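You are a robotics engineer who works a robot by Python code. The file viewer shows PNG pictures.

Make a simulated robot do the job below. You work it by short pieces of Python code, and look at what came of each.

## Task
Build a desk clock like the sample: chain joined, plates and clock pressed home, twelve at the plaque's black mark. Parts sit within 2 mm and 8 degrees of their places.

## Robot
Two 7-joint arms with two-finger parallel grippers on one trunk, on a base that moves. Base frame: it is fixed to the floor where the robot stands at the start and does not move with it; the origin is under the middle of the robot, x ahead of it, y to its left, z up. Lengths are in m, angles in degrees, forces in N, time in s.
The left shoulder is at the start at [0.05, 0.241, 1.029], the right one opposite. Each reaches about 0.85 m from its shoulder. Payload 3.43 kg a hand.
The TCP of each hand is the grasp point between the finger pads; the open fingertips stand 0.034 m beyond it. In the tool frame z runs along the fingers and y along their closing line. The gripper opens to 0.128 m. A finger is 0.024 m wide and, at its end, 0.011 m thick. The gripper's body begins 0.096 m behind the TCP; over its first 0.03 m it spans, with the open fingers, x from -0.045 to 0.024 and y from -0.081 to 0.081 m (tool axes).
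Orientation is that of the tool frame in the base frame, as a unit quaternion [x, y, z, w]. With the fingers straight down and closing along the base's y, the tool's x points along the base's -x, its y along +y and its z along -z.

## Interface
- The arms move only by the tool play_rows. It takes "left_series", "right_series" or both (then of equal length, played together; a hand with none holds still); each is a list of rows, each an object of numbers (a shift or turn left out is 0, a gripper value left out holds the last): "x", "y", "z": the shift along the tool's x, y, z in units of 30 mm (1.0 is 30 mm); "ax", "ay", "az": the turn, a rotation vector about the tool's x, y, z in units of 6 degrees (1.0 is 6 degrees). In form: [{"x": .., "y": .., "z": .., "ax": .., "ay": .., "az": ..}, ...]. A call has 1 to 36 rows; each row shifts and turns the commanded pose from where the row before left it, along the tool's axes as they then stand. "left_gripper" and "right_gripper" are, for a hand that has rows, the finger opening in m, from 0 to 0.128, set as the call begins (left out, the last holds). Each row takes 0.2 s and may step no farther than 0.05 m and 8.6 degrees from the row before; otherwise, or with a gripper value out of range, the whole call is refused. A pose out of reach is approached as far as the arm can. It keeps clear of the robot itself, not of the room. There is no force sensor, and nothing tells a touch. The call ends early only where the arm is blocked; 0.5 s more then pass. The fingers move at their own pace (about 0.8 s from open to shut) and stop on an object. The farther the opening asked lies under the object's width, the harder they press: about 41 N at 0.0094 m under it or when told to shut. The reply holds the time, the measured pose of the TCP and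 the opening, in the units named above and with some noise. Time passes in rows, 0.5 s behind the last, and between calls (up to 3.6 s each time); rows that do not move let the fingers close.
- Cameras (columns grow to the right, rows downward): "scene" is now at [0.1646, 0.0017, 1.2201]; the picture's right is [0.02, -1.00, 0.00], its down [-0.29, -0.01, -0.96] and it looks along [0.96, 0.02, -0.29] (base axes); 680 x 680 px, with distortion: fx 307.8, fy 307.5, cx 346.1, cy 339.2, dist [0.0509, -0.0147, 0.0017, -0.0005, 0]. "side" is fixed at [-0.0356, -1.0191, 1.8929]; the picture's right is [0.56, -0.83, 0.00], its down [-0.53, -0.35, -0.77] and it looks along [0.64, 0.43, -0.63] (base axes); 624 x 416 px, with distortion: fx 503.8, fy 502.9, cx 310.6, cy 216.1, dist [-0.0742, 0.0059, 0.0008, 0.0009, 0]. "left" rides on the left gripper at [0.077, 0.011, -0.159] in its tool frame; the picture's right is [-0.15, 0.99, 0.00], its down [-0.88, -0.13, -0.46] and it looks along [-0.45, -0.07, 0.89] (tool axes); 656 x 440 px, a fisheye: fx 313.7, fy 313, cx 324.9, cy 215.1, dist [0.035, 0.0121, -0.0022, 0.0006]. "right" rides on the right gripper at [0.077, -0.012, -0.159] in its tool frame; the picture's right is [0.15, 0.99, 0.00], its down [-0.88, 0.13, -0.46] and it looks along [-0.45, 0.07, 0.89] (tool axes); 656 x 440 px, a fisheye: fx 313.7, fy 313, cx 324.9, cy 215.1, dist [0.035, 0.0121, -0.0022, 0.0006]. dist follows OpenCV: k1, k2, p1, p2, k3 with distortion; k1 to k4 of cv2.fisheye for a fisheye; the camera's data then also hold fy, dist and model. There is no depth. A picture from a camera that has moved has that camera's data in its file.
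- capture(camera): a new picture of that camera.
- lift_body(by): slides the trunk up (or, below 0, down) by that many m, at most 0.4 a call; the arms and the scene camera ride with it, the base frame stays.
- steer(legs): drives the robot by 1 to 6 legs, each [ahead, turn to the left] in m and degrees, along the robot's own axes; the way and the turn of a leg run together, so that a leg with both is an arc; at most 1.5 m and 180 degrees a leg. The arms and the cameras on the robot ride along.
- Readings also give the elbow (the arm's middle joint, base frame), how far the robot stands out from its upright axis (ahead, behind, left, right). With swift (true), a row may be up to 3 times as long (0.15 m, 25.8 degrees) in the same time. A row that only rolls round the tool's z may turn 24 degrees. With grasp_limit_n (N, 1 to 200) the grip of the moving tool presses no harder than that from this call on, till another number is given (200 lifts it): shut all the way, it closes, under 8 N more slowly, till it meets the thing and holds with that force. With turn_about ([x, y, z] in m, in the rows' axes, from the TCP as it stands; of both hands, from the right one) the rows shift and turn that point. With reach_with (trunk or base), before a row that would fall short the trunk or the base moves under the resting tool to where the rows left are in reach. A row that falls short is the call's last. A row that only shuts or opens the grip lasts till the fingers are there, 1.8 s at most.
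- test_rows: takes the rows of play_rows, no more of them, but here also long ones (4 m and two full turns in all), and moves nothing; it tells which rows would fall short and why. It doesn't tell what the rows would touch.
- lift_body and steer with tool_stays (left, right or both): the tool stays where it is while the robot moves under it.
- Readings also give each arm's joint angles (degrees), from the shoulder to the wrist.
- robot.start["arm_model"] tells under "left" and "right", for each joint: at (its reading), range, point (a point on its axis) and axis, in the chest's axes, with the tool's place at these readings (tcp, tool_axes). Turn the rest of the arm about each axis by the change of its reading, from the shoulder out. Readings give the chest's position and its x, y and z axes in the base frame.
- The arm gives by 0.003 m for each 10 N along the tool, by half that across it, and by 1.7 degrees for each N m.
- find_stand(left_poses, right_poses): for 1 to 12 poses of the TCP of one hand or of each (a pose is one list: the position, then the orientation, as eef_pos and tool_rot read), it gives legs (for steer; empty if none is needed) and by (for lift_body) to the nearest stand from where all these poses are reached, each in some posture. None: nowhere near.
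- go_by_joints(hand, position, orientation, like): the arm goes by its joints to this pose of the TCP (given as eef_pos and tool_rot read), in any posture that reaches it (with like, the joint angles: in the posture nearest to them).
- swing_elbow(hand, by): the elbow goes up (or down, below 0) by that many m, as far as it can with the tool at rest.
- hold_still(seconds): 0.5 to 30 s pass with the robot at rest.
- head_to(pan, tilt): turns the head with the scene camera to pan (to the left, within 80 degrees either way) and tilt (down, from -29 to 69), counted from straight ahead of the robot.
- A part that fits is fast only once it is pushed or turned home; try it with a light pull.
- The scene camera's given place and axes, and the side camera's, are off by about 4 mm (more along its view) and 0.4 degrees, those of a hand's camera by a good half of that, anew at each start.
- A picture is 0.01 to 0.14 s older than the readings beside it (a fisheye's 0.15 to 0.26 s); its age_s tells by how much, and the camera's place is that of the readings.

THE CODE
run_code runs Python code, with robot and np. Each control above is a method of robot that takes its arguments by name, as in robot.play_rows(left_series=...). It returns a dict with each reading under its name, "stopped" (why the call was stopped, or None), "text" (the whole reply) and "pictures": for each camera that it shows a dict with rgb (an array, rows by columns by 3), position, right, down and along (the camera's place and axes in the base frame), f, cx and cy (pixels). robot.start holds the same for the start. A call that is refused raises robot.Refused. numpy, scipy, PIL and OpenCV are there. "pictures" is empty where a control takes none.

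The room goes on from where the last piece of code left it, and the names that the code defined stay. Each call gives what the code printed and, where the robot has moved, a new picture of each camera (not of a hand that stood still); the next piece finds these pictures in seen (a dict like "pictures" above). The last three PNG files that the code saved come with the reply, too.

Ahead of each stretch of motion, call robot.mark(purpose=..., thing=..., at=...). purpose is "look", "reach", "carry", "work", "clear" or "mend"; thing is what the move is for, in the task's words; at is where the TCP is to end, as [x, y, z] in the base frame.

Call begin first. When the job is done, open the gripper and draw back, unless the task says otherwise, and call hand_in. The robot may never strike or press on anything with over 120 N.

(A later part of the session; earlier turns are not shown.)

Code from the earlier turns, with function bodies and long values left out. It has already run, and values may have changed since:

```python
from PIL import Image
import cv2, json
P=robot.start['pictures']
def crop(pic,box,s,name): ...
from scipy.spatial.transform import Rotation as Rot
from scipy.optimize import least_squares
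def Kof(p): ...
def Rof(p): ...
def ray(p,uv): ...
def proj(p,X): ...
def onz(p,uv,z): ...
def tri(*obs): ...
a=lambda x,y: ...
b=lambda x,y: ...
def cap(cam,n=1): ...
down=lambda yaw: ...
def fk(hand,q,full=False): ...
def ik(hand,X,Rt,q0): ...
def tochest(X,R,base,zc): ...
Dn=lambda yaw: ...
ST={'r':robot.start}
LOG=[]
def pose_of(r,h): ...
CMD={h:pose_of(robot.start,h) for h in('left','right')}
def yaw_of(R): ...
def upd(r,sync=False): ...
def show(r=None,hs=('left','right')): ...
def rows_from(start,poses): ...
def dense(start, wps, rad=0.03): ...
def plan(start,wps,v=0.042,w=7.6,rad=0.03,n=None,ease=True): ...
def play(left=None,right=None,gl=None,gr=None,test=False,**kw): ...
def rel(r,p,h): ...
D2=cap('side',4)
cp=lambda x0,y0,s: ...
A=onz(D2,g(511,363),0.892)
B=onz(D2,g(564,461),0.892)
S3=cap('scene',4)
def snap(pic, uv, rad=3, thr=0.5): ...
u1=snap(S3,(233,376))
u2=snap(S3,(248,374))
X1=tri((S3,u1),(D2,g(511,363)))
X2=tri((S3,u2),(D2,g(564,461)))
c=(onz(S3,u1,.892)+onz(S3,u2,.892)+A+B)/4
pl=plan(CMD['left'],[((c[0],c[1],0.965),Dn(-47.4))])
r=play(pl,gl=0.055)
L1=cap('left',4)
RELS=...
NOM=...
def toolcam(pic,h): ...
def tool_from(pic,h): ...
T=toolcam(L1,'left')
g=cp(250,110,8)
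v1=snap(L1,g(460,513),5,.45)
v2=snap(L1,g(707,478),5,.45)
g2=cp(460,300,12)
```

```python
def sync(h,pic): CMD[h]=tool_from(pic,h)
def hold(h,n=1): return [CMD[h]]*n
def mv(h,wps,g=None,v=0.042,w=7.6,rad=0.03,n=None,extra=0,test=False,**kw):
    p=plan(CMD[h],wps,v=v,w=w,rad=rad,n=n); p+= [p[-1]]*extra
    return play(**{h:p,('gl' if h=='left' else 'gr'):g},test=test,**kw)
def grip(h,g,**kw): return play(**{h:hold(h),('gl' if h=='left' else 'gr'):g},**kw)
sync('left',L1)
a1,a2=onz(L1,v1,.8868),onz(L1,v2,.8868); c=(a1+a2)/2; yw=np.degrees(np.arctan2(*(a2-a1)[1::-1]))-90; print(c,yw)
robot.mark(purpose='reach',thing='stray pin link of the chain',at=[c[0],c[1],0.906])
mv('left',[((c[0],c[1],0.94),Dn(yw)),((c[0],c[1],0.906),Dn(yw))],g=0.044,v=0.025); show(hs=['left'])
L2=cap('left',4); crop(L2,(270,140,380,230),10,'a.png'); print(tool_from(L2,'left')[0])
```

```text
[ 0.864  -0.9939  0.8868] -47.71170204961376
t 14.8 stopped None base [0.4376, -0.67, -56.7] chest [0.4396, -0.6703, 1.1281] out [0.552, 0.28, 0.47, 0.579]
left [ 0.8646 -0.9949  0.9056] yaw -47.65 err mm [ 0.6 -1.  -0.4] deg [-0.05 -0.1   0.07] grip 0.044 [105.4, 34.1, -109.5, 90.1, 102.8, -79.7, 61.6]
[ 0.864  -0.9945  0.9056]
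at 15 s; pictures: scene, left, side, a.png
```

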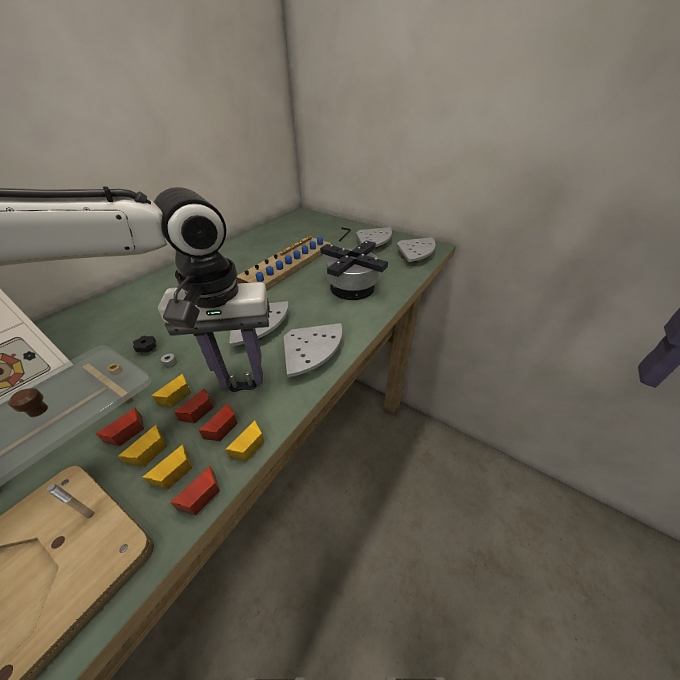

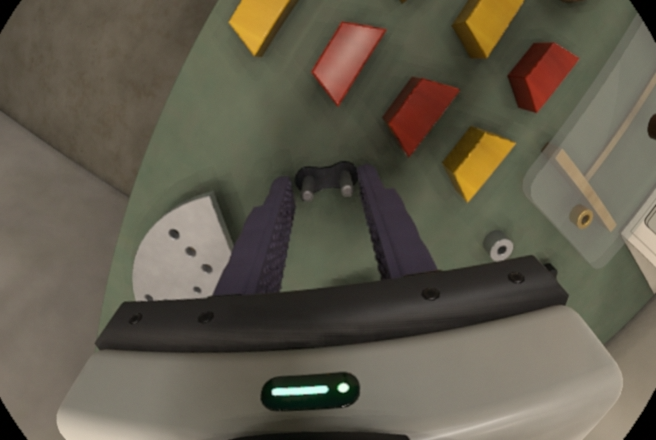

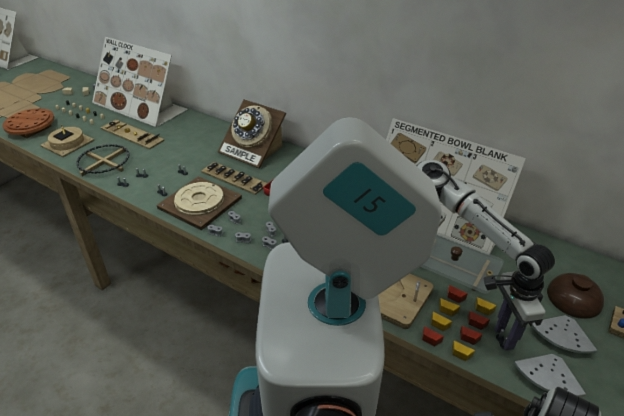

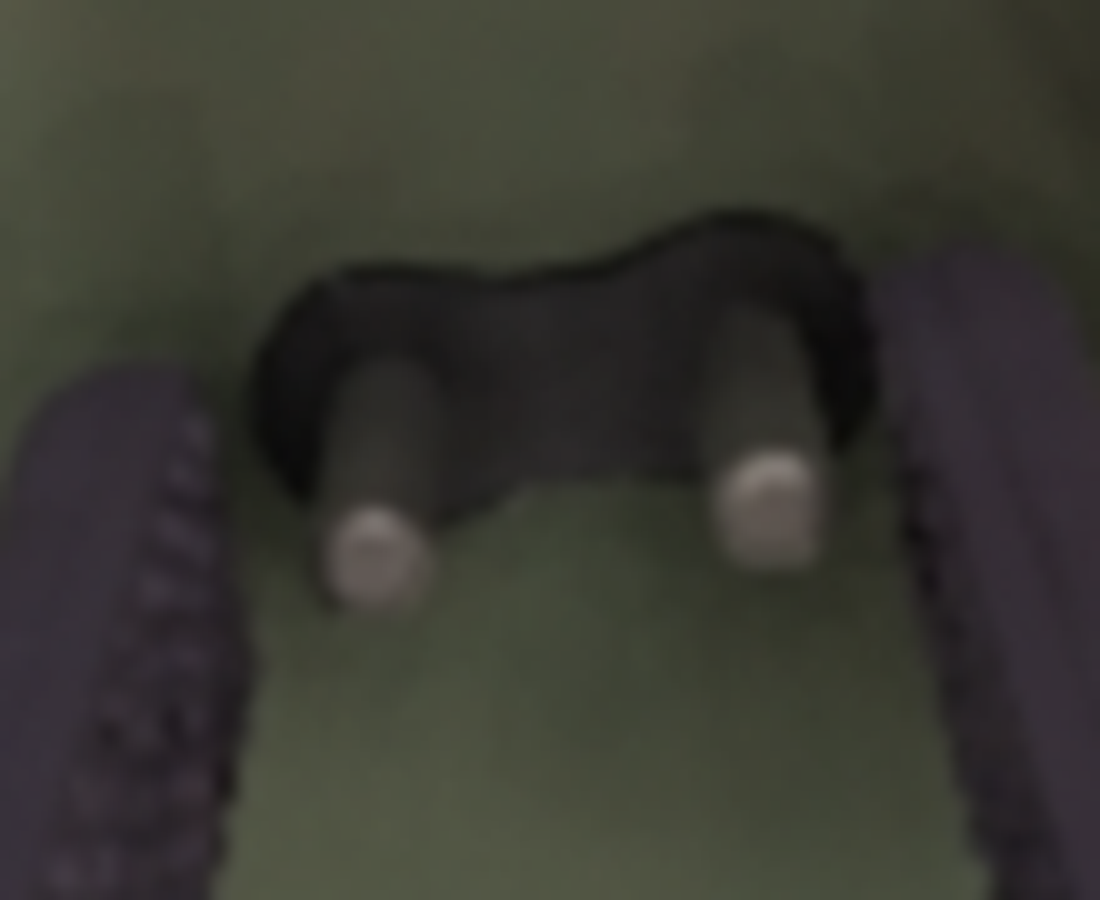

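```python
from scipy.ndimage import map_coordinates, gaussian_filter1d
def img(pic): return pic['f32'] if 'f32' in pic else pic['rgb'].astype(np.float32)
def ortho(pic,c,yaw,z,half=(0.035,0.035),res=0.0001,gain=1.0,gamma=1.0):
    # view of plane z: picture's up = direction yaw, right = yaw-90
    ux=np.array([np.cos(np.radians(yaw)),np.sin(np.radians(yaw))]); uy=np.array([-ux[1],ux[0]])
    a=np.arange(half[0],-half[0]-res/2,-res); b_=np.arange(half[1],-half[1]-res/2,-res)
    A_,B_=np.meshgrid(a,b_,indexing='ij'); X=np.array(c[:2])+A_[...,None]*ux+B_[...,None]*uy
    uv=proj(pic,np.c_[X.reshape(-1,2),np.full(A_.size,z)]).reshape(A_.shape+(2,)).astype(np.float32)
    o=cv2.remap(img(pic),uv[...,0],uv[...,1],cv2.INTER_CUBIC)
    return np.clip(255*(np.clip(o*gain,0,255)/255)**gamma,0,255).astype(np.uint8)
def gridded(o,res=0.0001,step=0.005):
    o=o.copy();H,W=o.shape[:2];k=step/res
    for i in range(-30,31):
        for j in range(-30,31):
            cv2.circle(o,(int(round((W-1)/2+i*k)),int(round((H-1)/2+j*k))),2 if (i==0 or j==0) else 1,(0,255,255),-1)
    return o
g=cp(270,140,10); w1=g(375,560);w2=g(768,510)
print(tri((L1,v1),(L2,w1)),tri((L1,v2),(L2,w2)))
for z in(.884,.887,.89): print(z,np.linalg.norm(onz(L2,w1,z)-onz(L2,w2,z)),(onz(L2,w1,z)+onz(L2,w2,z))/2,(onz(L1,v1,z)+onz(L1,v2,z))/2)
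ims=[np.vstack([gridded(ortho(p,c,yw,z,(0.02,0.03),gain=2.2)) for p in(L1,L2)]) for z in(0.858,0.887)]
Image.fromarray(np.hstack(ims)).save('a.png')
```

```text
(array([ 0.8587, -1.0099,  0.863 ]), [array([ 0.64, -0.  ]), array([-0.81,  0.01])]) (array([ 0.8772, -0.9889,  0.8713]), [array([ 0.45, -0.18]), array([-0.58,  0.23])])
0.884 0.02486436897914179 [ 0.8644 -0.993   0.884 ] [ 0.8645 -0.9947  0.884 ]
0.887 0.024452252366227677 [ 0.8636 -0.992   0.887 ] [ 0.864  -0.9938  0.887 ]
0.89 0.024040135753313787 [ 0.8629 -0.991   0.89  ] [ 0.8634 -0.993   0.89  ]
at 15 s; pictures: a.png
```

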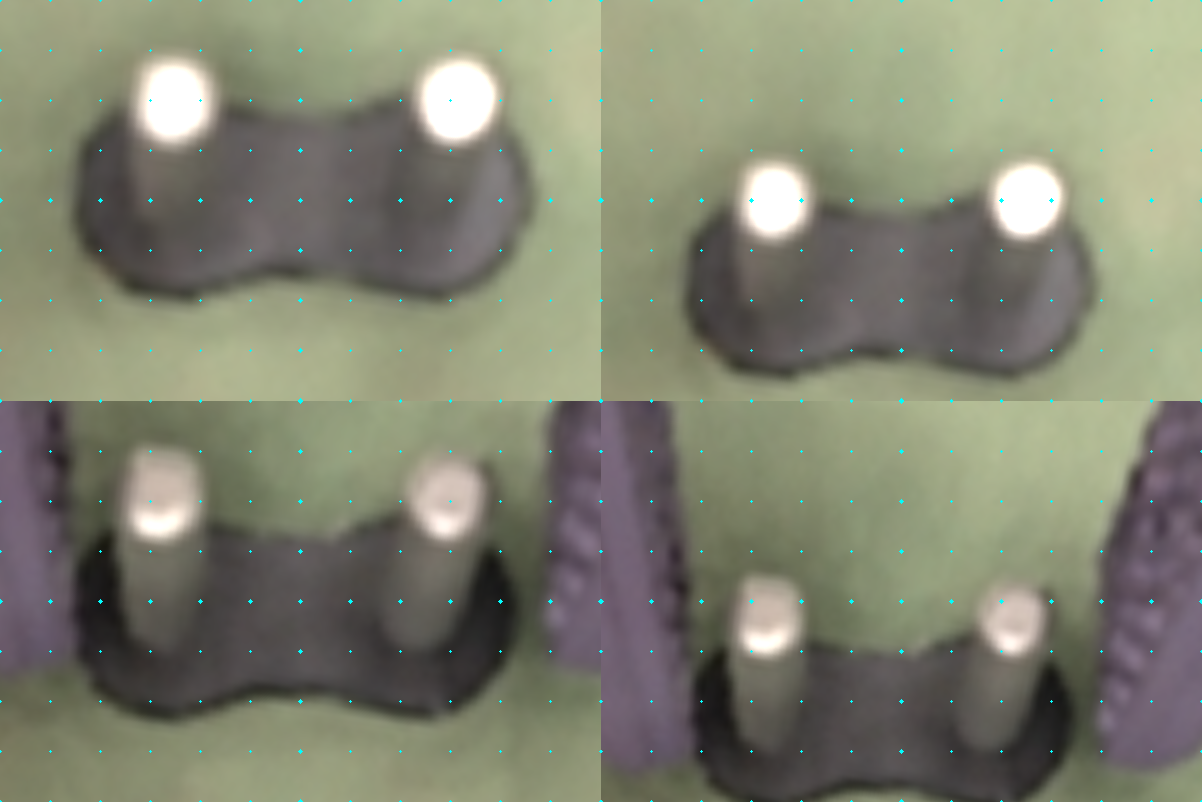

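```python
print(L1['age_s'],L2['age_s'])
r=upd(robot.hold_still(seconds=0.5)); show(hs=['left'])
L3=cap('left',4); print(tool_from(L3,'left')[0],L3['age_s'])
ims=[np.vstack([gridded(ortho(p,c,yw,z,(0.02,0.03),gain=2.2)) for p in(L2,L3)]) for z in(0.858,0.887)]
Image.fromarray(np.hstack(ims)).save('a.png')
```

```text
0.233 0.227
t 15.3 stopped None base [0.4376, -0.67, -56.7] chest [0.4396, -0.6703, 1.1281] out [0.552, 0.28, 0.47, 0.579]
left [ 0.8645 -0.9949  0.9055] yaw -47.65 err mm [ 0.5 -1.  -0.5] deg [-0.05 -0.1   0.07] grip 0.044 [105.3, 34.1, -109.5, 90.2, 102.8, -79.7, 61.6]
[ 0.8639 -0.9945  0.9055] 0.235
at 15 s; pictures: scene, side, a.png
```

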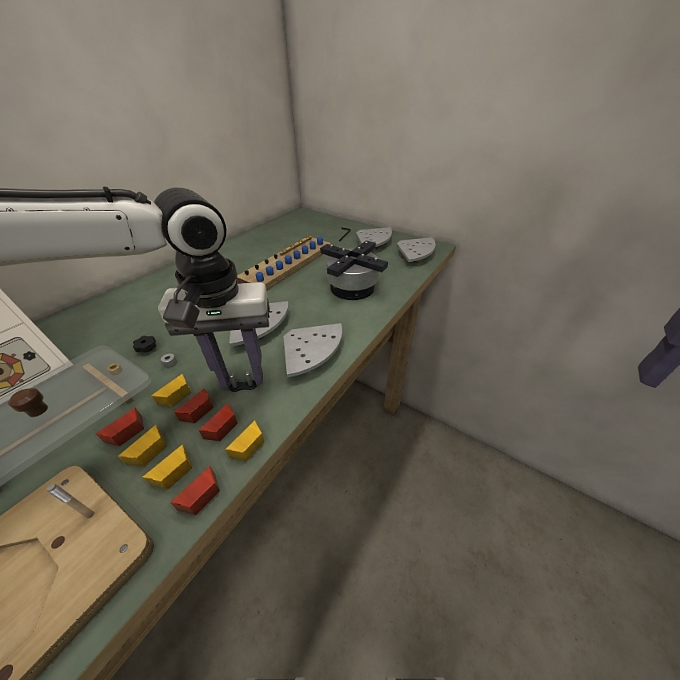

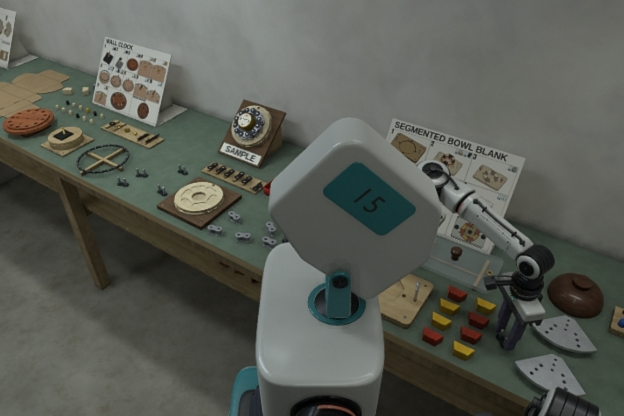

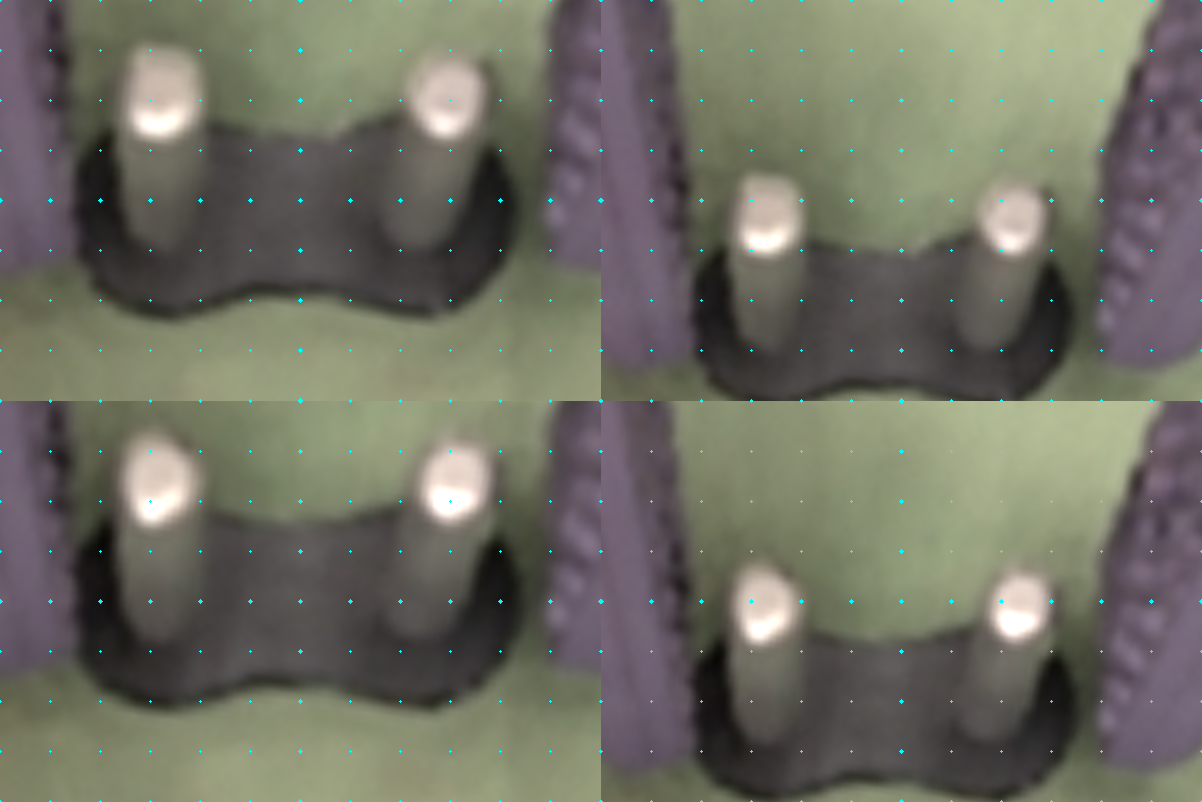

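```python
r=grip('left',0.026); show(hs=['left'])
r=upd(robot.hold_still(seconds=0.5)); L4=cap('left',4); print(r['left_grip_width'])
robot.mark(purpose='carry',thing='pin link to the plaque',at=[0.9,0.03,0.94])
p0=CMD['left'][0]
mv('left',[(p0+[0,0,0.06],Dn(yw)),((0.80,-0.885,1.05),Dn(-62))],extra=2); show(hs=['left'])
L5=cap('left',4)
ims=[np.vstack([gridded(ortho(toolcam(p,'left'),(0,0),180,z,(0.025,0.03),gain=2.2))[:,::-1] for p in(L4,L5)]) for z in(0.0475,0.0185)]
Image.fromarray(np.hstack(ims)).save('a.png')
```

```text
t 16.0 stopped None base [0.4376, -0.67, -56.7] chest [0.4396, -0.6703, 1.1281] out [0.552, 0.28, 0.472, 0.579]
left [ 0.8649 -0.9947  0.9057] yaw -47.65 err mm [ 0.9 -0.8 -0.3] deg [-0.12  0.3   0.07] grip 0.0318 [105.3, 34.5, -109.3, 90.3, 102.9, -79.5, 61.4]
0.0318
t 18.4 stopped None base [0.4376, -0.67, -56.7] chest [0.4387, -0.6694, 1.129] out [0.424, 0.28, 0.512, 0.579]
left [ 0.7989 -0.8873  1.0492] yaw -61.85 err mm [-1.1 -2.3 -0.8] deg [-0.04  0.16  0.15] grip 0.026 [123.0, 45.8, -99.1, 113.4, 117.0, -94.6, 61.7]
at 18 s; pictures: scene, left, side, a.png
```

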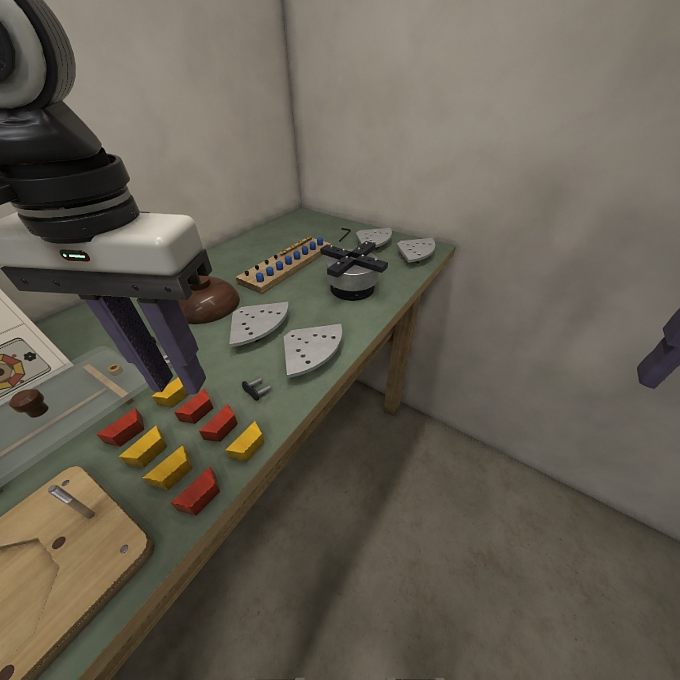

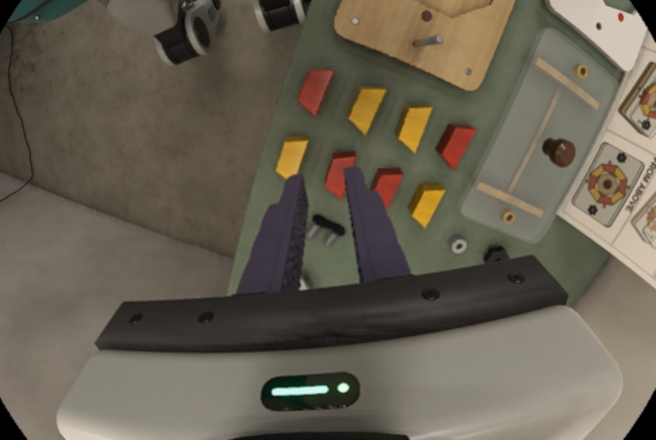

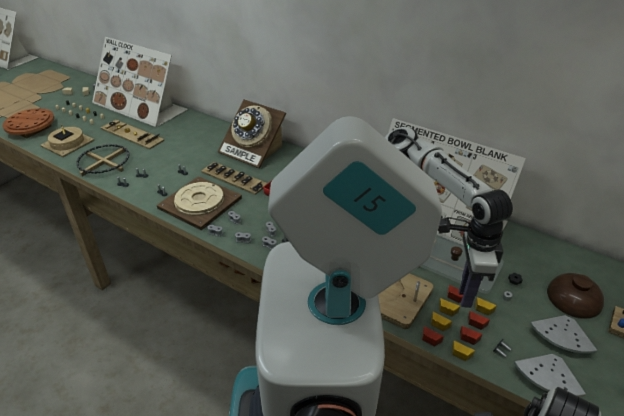

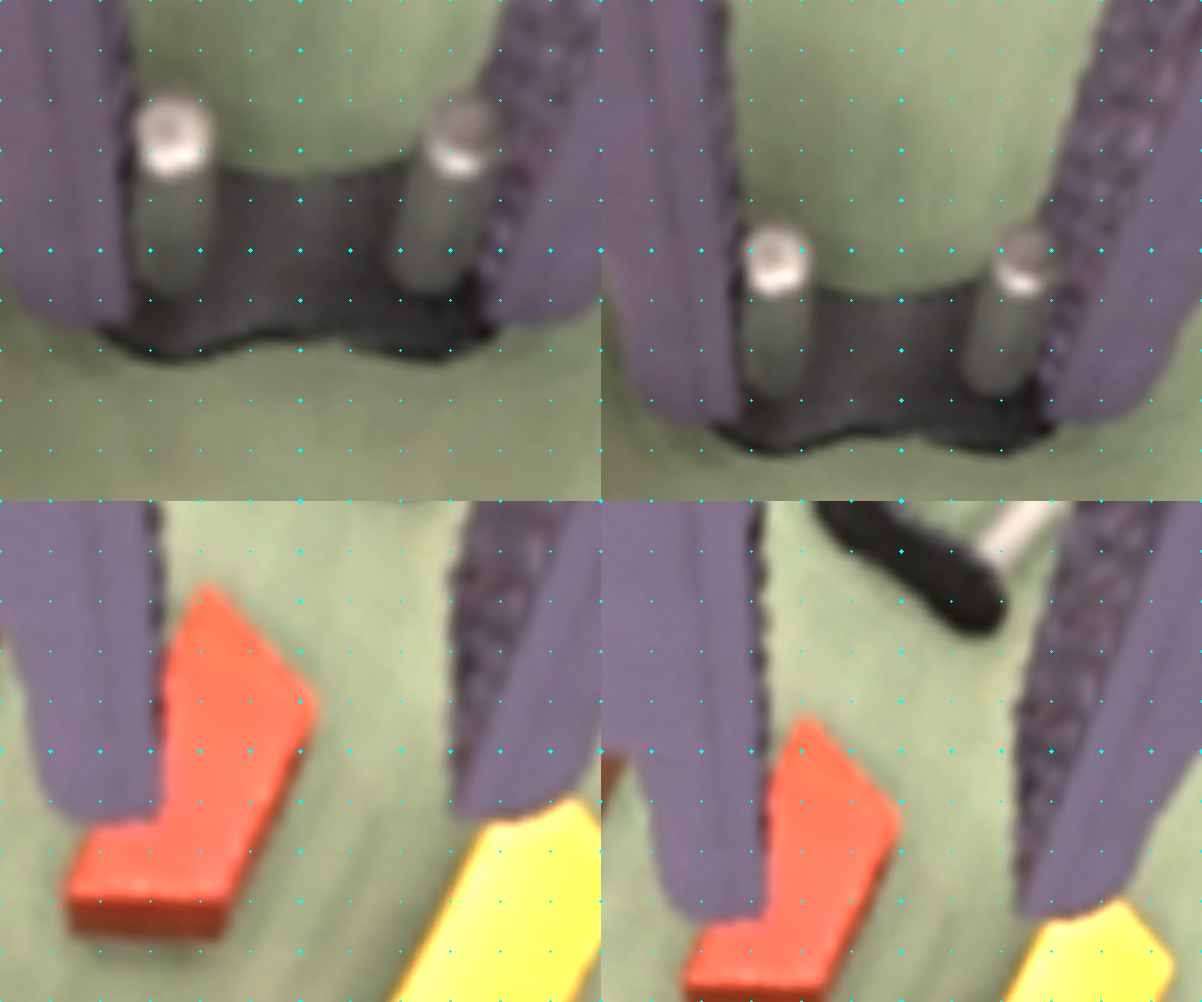

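```python
S4=cap('scene',4);D4=cap('side',4)
crop(S4,(230,368,285,410),18,'a.png');crop(L5,(298,200,358,255),18,'b.png');crop(D4,(483,330,523,366),24,'c.png')
```

```text
at 18 s; pictures: a.png, b.png, c.png
```

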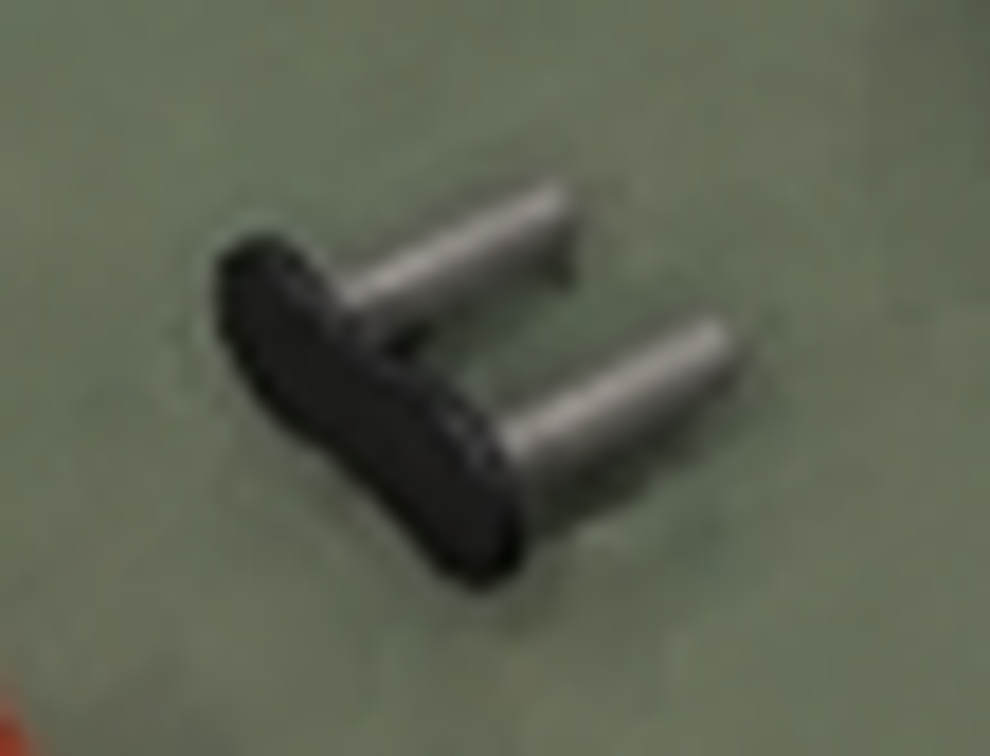

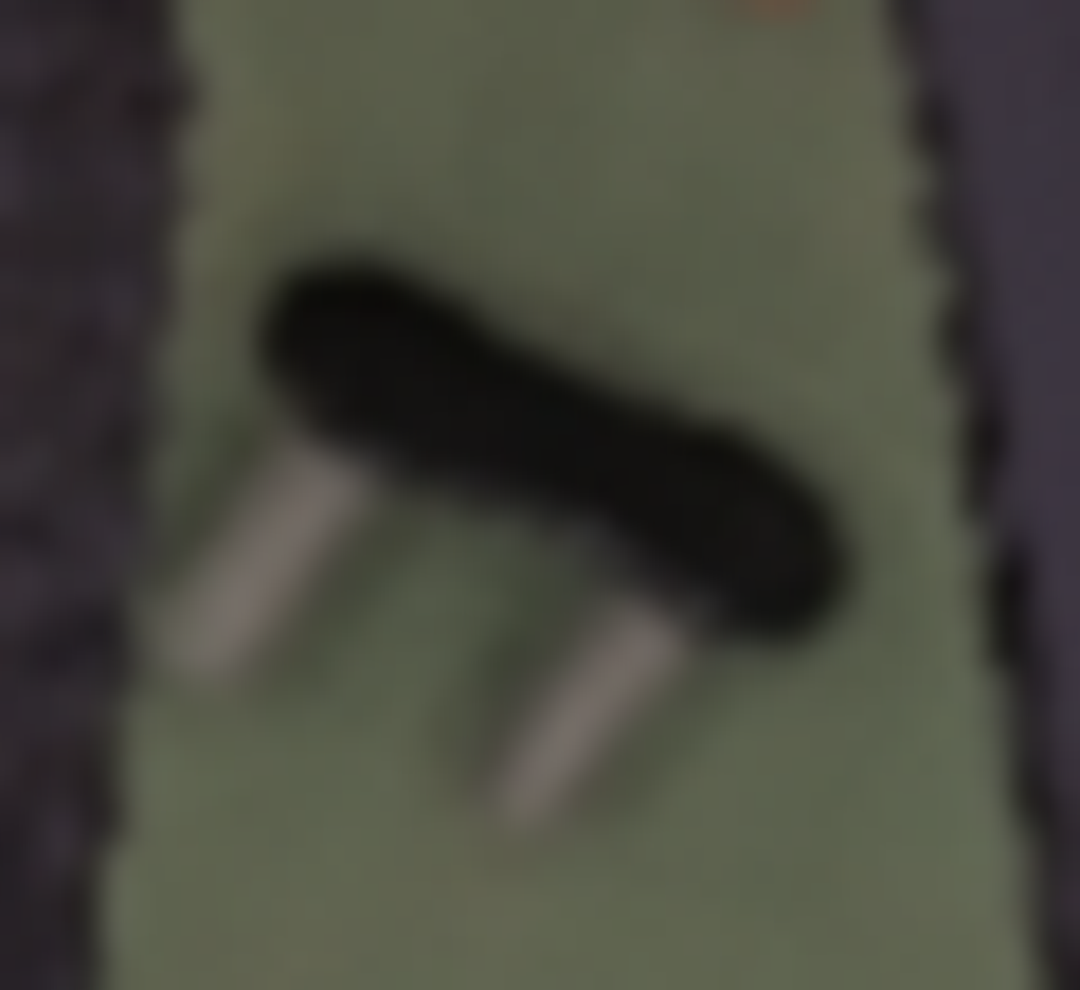

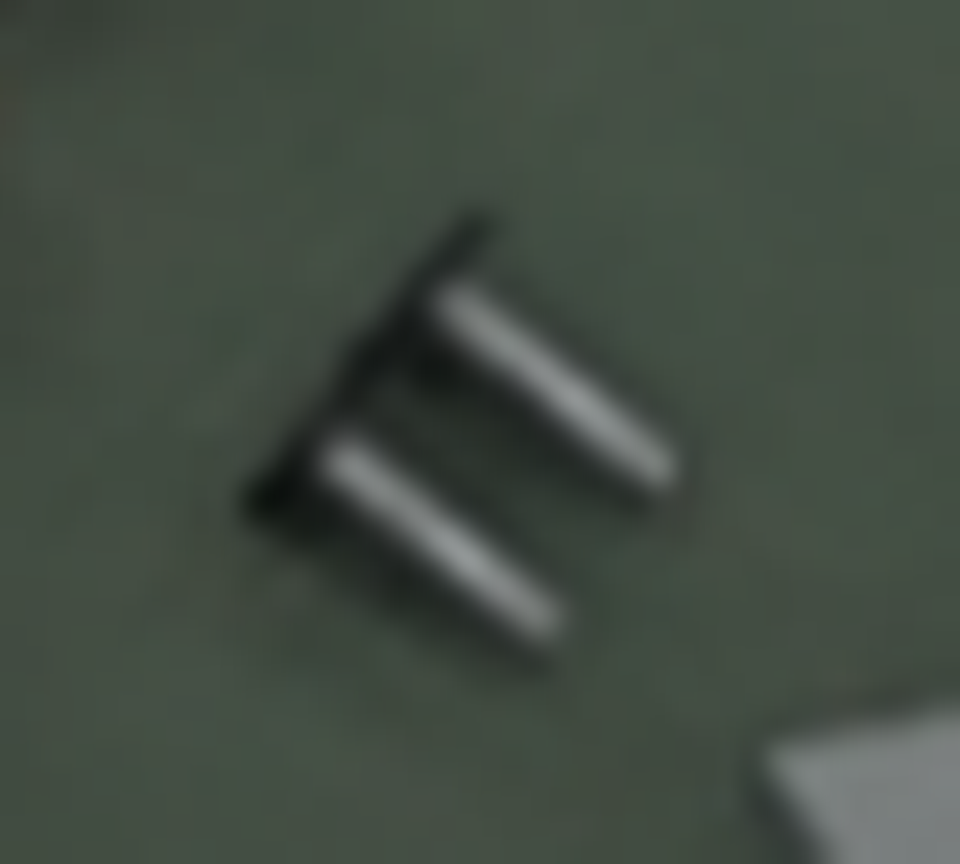

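```python
gs=cp(230,368,18);gl_=cp(298,200,18);gd=cp(483,330,24)
print('tips',onz(S4,gs(565,225),.862),onz(S4,gs(725,355),.862),'|',onz(L5,gl_(520,830),.862),onz(L5,gl_(190,670),.862),'|',onz(D4,gd(672,485),.862),onz(D4,gd(552,635),.862))
print('plate ends',onz(S4,gs(245,260),.868),onz(S4,gs(497,560),.868),'|',onz(L5,gl_(825,595),.868),onz(L5,gl_(280,310),.868),'|',onz(D4,gd(490,215),.868),onz(D4,gd(250,510),.868))
def outline(r=0.0100,waist=0.0078,p=0.0127,n=10):
    # figure-8 outline, points and normals in the plane (u along the link)
    rc=(p*p+waist**2-r*r)/(2*(r-waist)); a=np.arctan2(waist+rc,p)   # concave arc radius
    th=np.linspace(-(np.pi-a),np.pi-a,2*n+1); lobe=np.c_[p+r*np.cos(th),r*np.sin(th)]; nl=np.c_[np.cos(th),np.sin(th)]
    ph=np.linspace(-a,-(np.pi-a),n//2+2)[1:-1]; arc=np.c_[rc*np.cos(ph),waist+rc+rc*np.sin(ph)]; na=-np.c_[np.cos(ph),np.sin(ph)]
    Pp=np.r_[lobe,arc];N=np.r_[nl,na]
    return np.r_[Pp,-Pp],np.r_[N,-N]
def circ(cx,cy,r,n=24):
    t=np.linspace(0,2*np.pi,n,endpoint=False); N=np.c_[np.cos(t),np.sin(t)]; return N*r+[cx,cy],N
def at(P2,z): return np.c_[P2,np.full(len(P2),z)]
def pinlink_curves(H=0.030):
    o=outline()[0]; return [at(o,0),at(o,0.0032)]+[at(circ(s*0.0127,0,r)[0],z) for s in(-1,1) for z,r in((0.0032,.00397),(H-0.002,.00397),(H,.0025))]
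def overlay(pic,curves,s=10,gain=1.5,pad=12,cols=None,box=None):
    uvs=[proj(pic,c) for c in curves]; al=np.vstack(uvs)
    x0,y0,x1,y1=box or (int(al[:,0].min()-pad),int(al[:,1].min()-pad),int(al[:,0].max()+pad),int(al[:,1].max()+pad))
    im=Image.fromarray(np.clip(img(pic)*gain,0,255).astype(np.uint8)).crop((x0,y0,x1,y1)); im=np.array(im.resize((im.width*s,im.height*s),Image.BICUBIC))
    for i,uv in enumerate(uvs):
        q=((uv-[x0,y0]+.5)*s-.5)*16; cv2.polylines(im,[np.round(q).astype(np.int32)],True,cols[i] if cols else (0,255,255),1,cv2.LINE_AA,4)
    return im
def hcat(ims):
    H=max(i.shape[0] for i in ims); return np.hstack([np.pad(i,((0,H-i.shape[0]),(0,4),(0,0))) for i in ims])
def vcat(ims):
    W=max(i.shape[1] for i in ims); return np.vstack([np.pad(i,((0,4),(0,W-i.shape[1]),(0,0))) for i in ims])
def save(a,n): Image.fromarray(a).save(n)
def lying(x,y,d,zt=0.858,sl=12.5):
    nn=np.array([np.cos(np.radians(d))*np.cos(np.radians(sl)),np.sin(np.radians(d))*np.cos(np.radians(sl)),-np.sin(np.radians(sl))])
    u=np.array([-np.sin(np.radians(d)),np.cos(np.radians(d)),0]); w=np.cross(nn,u)
    return np.array([x,y,zt+0.0105]),np.c_[u,w,nn]
pe=(onz(L5,gl_(825,595),.868)+onz(L5,gl_(280,310),.868))/2
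o,Rl=lying(pe[0],pe[1]+0.0016,-99); print(o,Rl)
cs=[c@Rl.T+o for c in pinlink_curves()]
save(hcat([overlay(p,cs) for p in(L5,S4,D4)]),'a.png')
```

```text
tips [ 0.8451 -1.0142  0.862 ] [ 0.8207 -1.0109  0.862 ] | [ 0.8473 -1.0223  0.862 ] [ 0.8204 -1.0176  0.862 ] | [ 0.8511 -1.0174  0.862 ] [ 0.8261 -1.0127  0.862 ]
plate ends [ 0.8628 -0.9914  0.868 ] [ 0.817  -0.9793  0.868 ] | [ 0.8594 -0.9931  0.868 ] [ 0.8163 -0.9847  0.868 ] | [ 0.8692 -0.9908  0.868 ] [ 0.8192 -0.9817  0.868 ]
[ 0.8378 -0.9873  0.8685] [[ 0.9877 -0.0339 -0.1527]
 [-0.1564 -0.2138 -0.9643]
 [ 0.      0.9763 -0.2164]]
at 18 s; pictures: a.png
```

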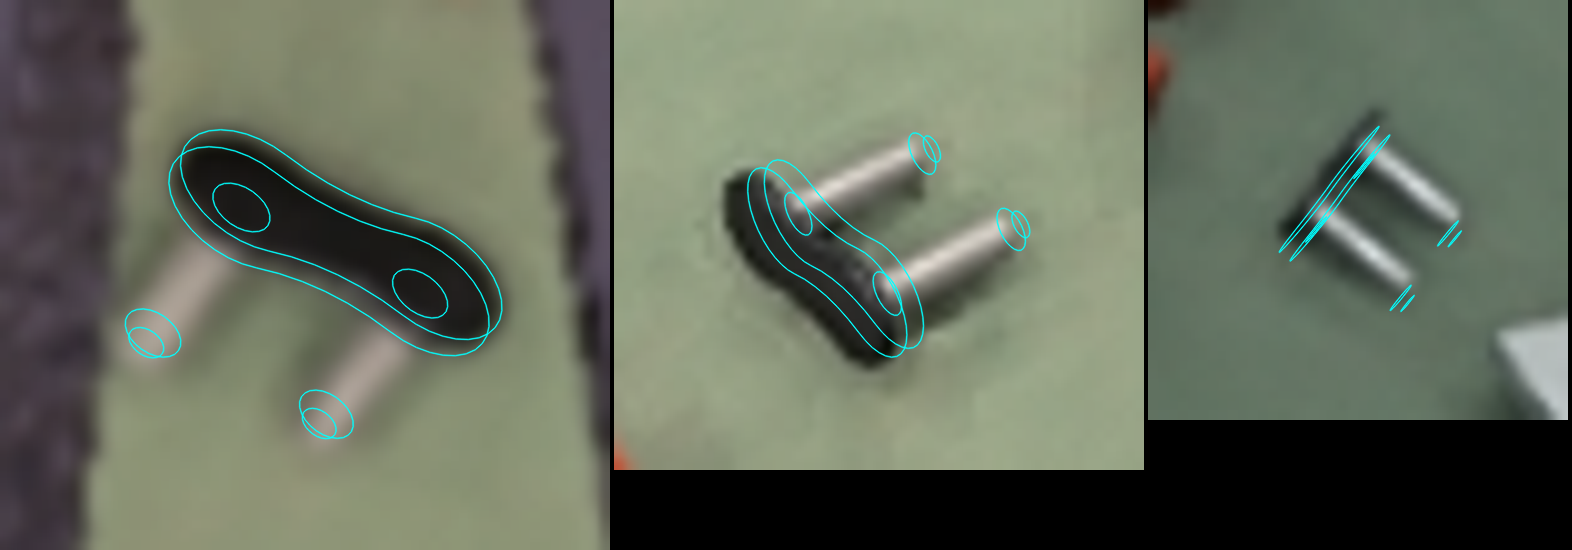

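```python
L0=P['left']
def cropa(pic,box,s,gain=1.5):
    im=Image.fromarray(np.clip(img(pic)*gain,0,255).astype(np.uint8)).crop(box); return np.array(im.resize((int(im.width*s),int(im.height*s)),Image.BICUBIC))
save(vcat([hcat([cropa(L0,(200,175,250,235),12),cropa(L0,(405,148,455,208),12)]),hcat([cropa(L5,(270,165,320,225),12),cropa(L5,(333,158,383,218),12)])]),'a.png')
# bench height by matching its texture between two hand pictures
def ncc_z(pa,pb,c,zs,half=(0.02,0.02),res=0.0005):
    out=[]
    for z in zs:
        a_,b_=[cv2.GaussianBlur(ortho(p,c,0,z,half,res).astype(np.float32).mean(2),(0,0),1.5) for p in(pa,pb)]
        a_=a_-cv2.GaussianBlur(a_,(0,0),8);b_=b_-cv2.GaussianBlur(b_,(0,0),8)
        out.append((a_*b_).sum()/np.sqrt((a_*a_).sum()*(b_*b_).sum()))
    return np.array(out)
save(vcat([ortho(p,(0.87,-0.92),0,0.857,(0.15,0.12),0.0005,1.5) for p in(L3,L5)]).transpose(1,0,2).copy(),'b.png')
crop(L3,(210,0,530,280),4,'c.png')
```

```text
at 18 s; pictures: a.png, b.png, c.png
```

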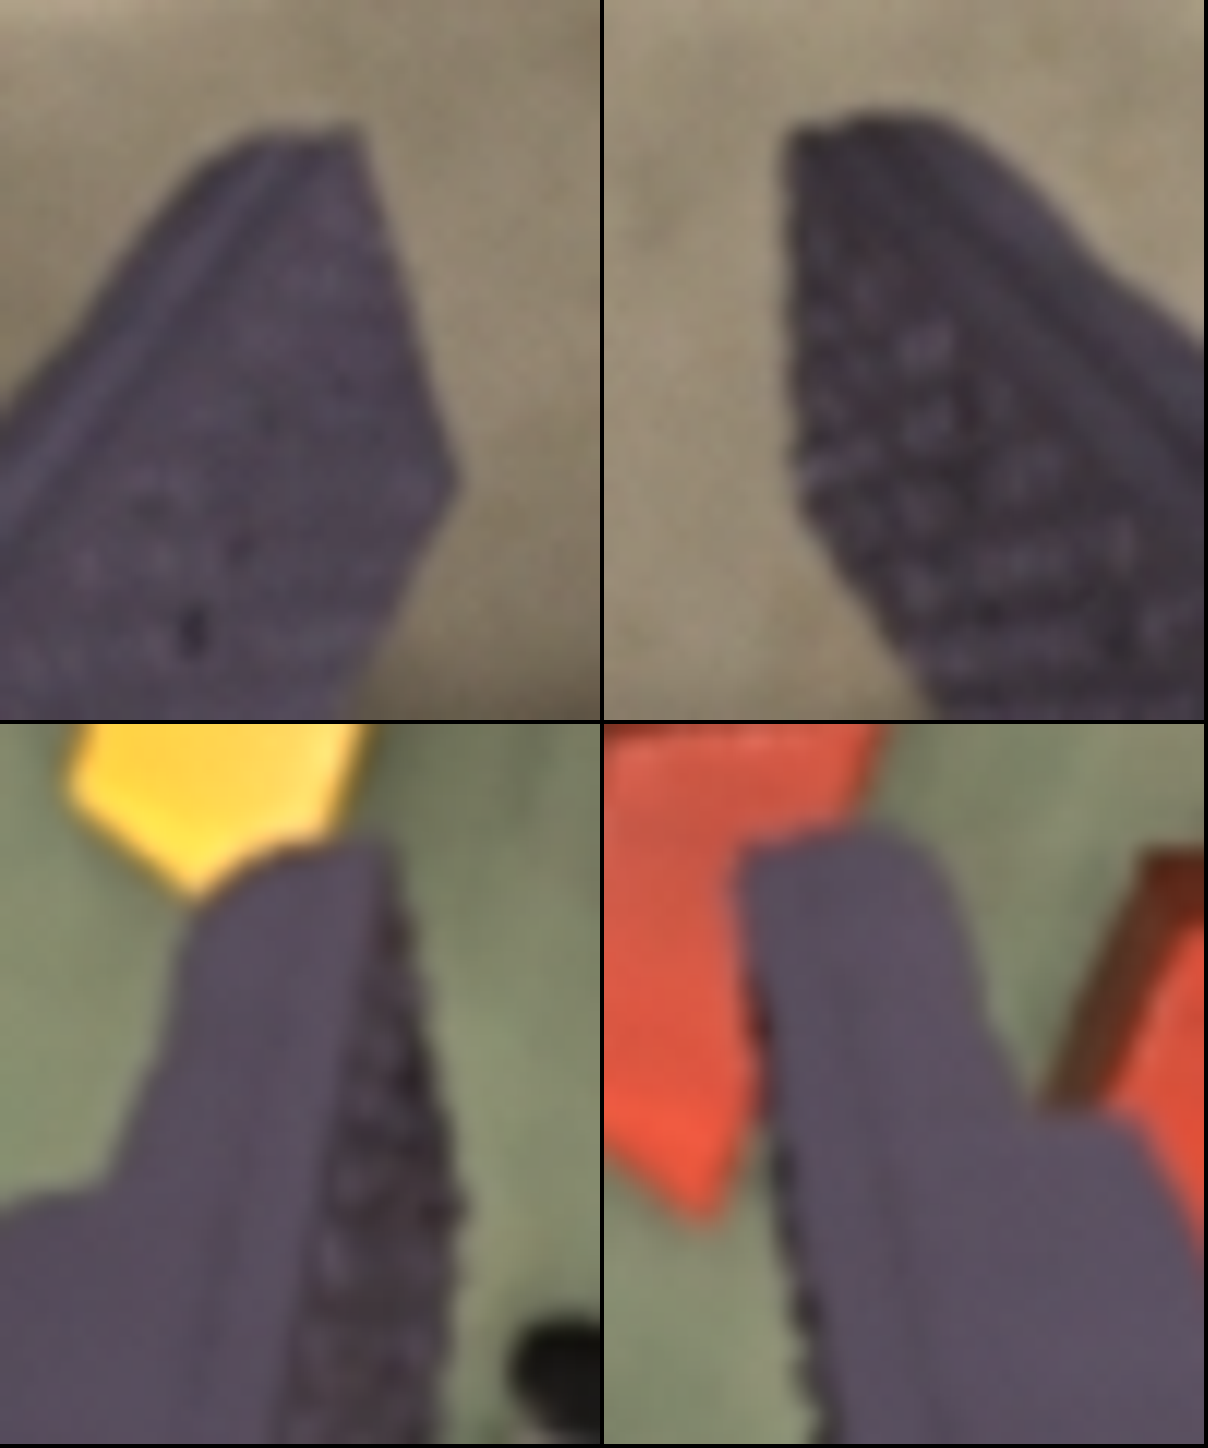

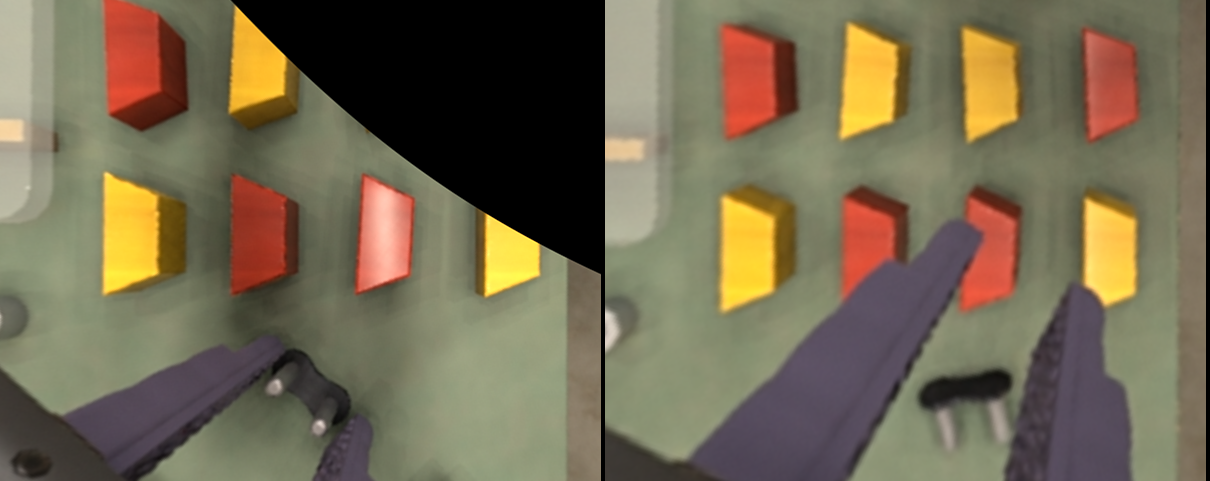

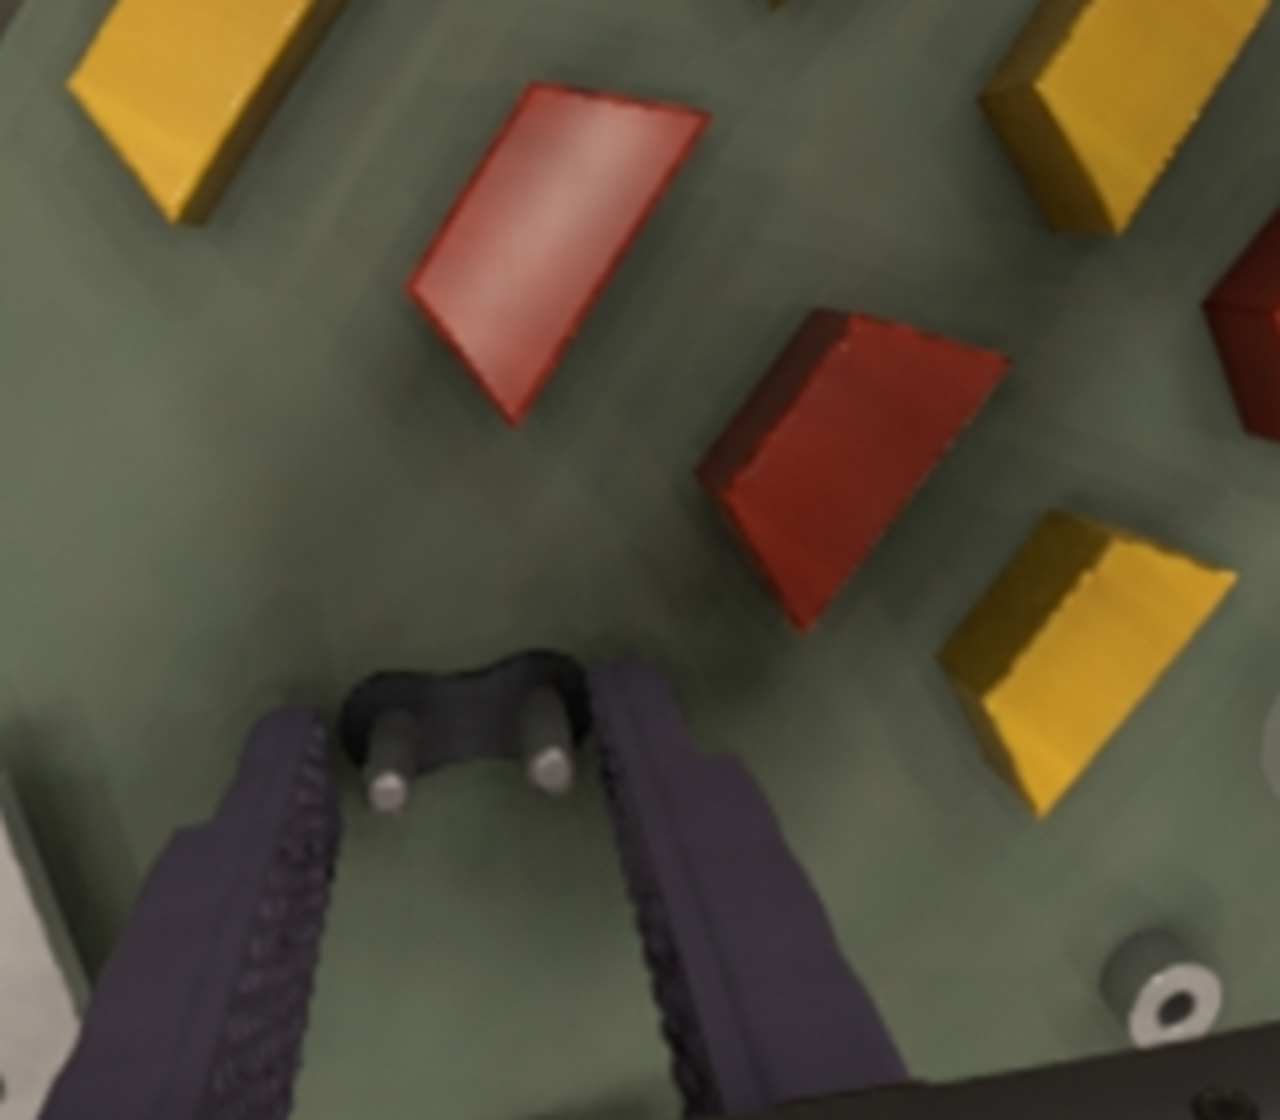

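```python
TL=toolcam(L5,'left')
fo=[(cp(200,175,12)(362,124),+1,-1,.1281),(cp(200,175,12)(464,482),-1,-1,.1281),(cp(405,148,12)(182,130),1,1,.1281),(cp(405,148,12)(194,500),-1,1,.1281),
(cp(270,165,12)(385,114),1,-1,.026),(cp(270,165,12)(467,481),-1,-1,.026),(cp(333,158,12)(126,126),1,1,.026)]
def f(x): return np.concatenate([proj(TL,[x[0]+sx*x[3],x[1]+sy*(w/2+x[4]),x[2]])-uv for uv,sx,sy,w in fo])
s=least_squares(f,[0,0,.034,.012,0],x_scale=.001); print(s.x*1000,np.round(s.fun,2))
print(tool_from(L5,'left')[0],ST['r']['left_eef_pos'],CMD['left'][0])
crop(L5,(270,90,490,240),6,'a.png'); crop(L1,(240,0,540,200),4.5,'b.png')
```

```text
[-0.4075  0.2118 35.5761 11.3736  0.6298] [-0.23  0.23 -0.27 -0.4  -0.14  0.09 -0.24  0.57  0.69 -0.32 -0.33 -0.06  0.41 -0.1 ]
[ 0.7972 -0.8867  1.0495] [0.7989, -0.8873, 1.0492] [ 0.8   -0.885  1.05 ]
at 18 s; pictures: a.png, b.png
```

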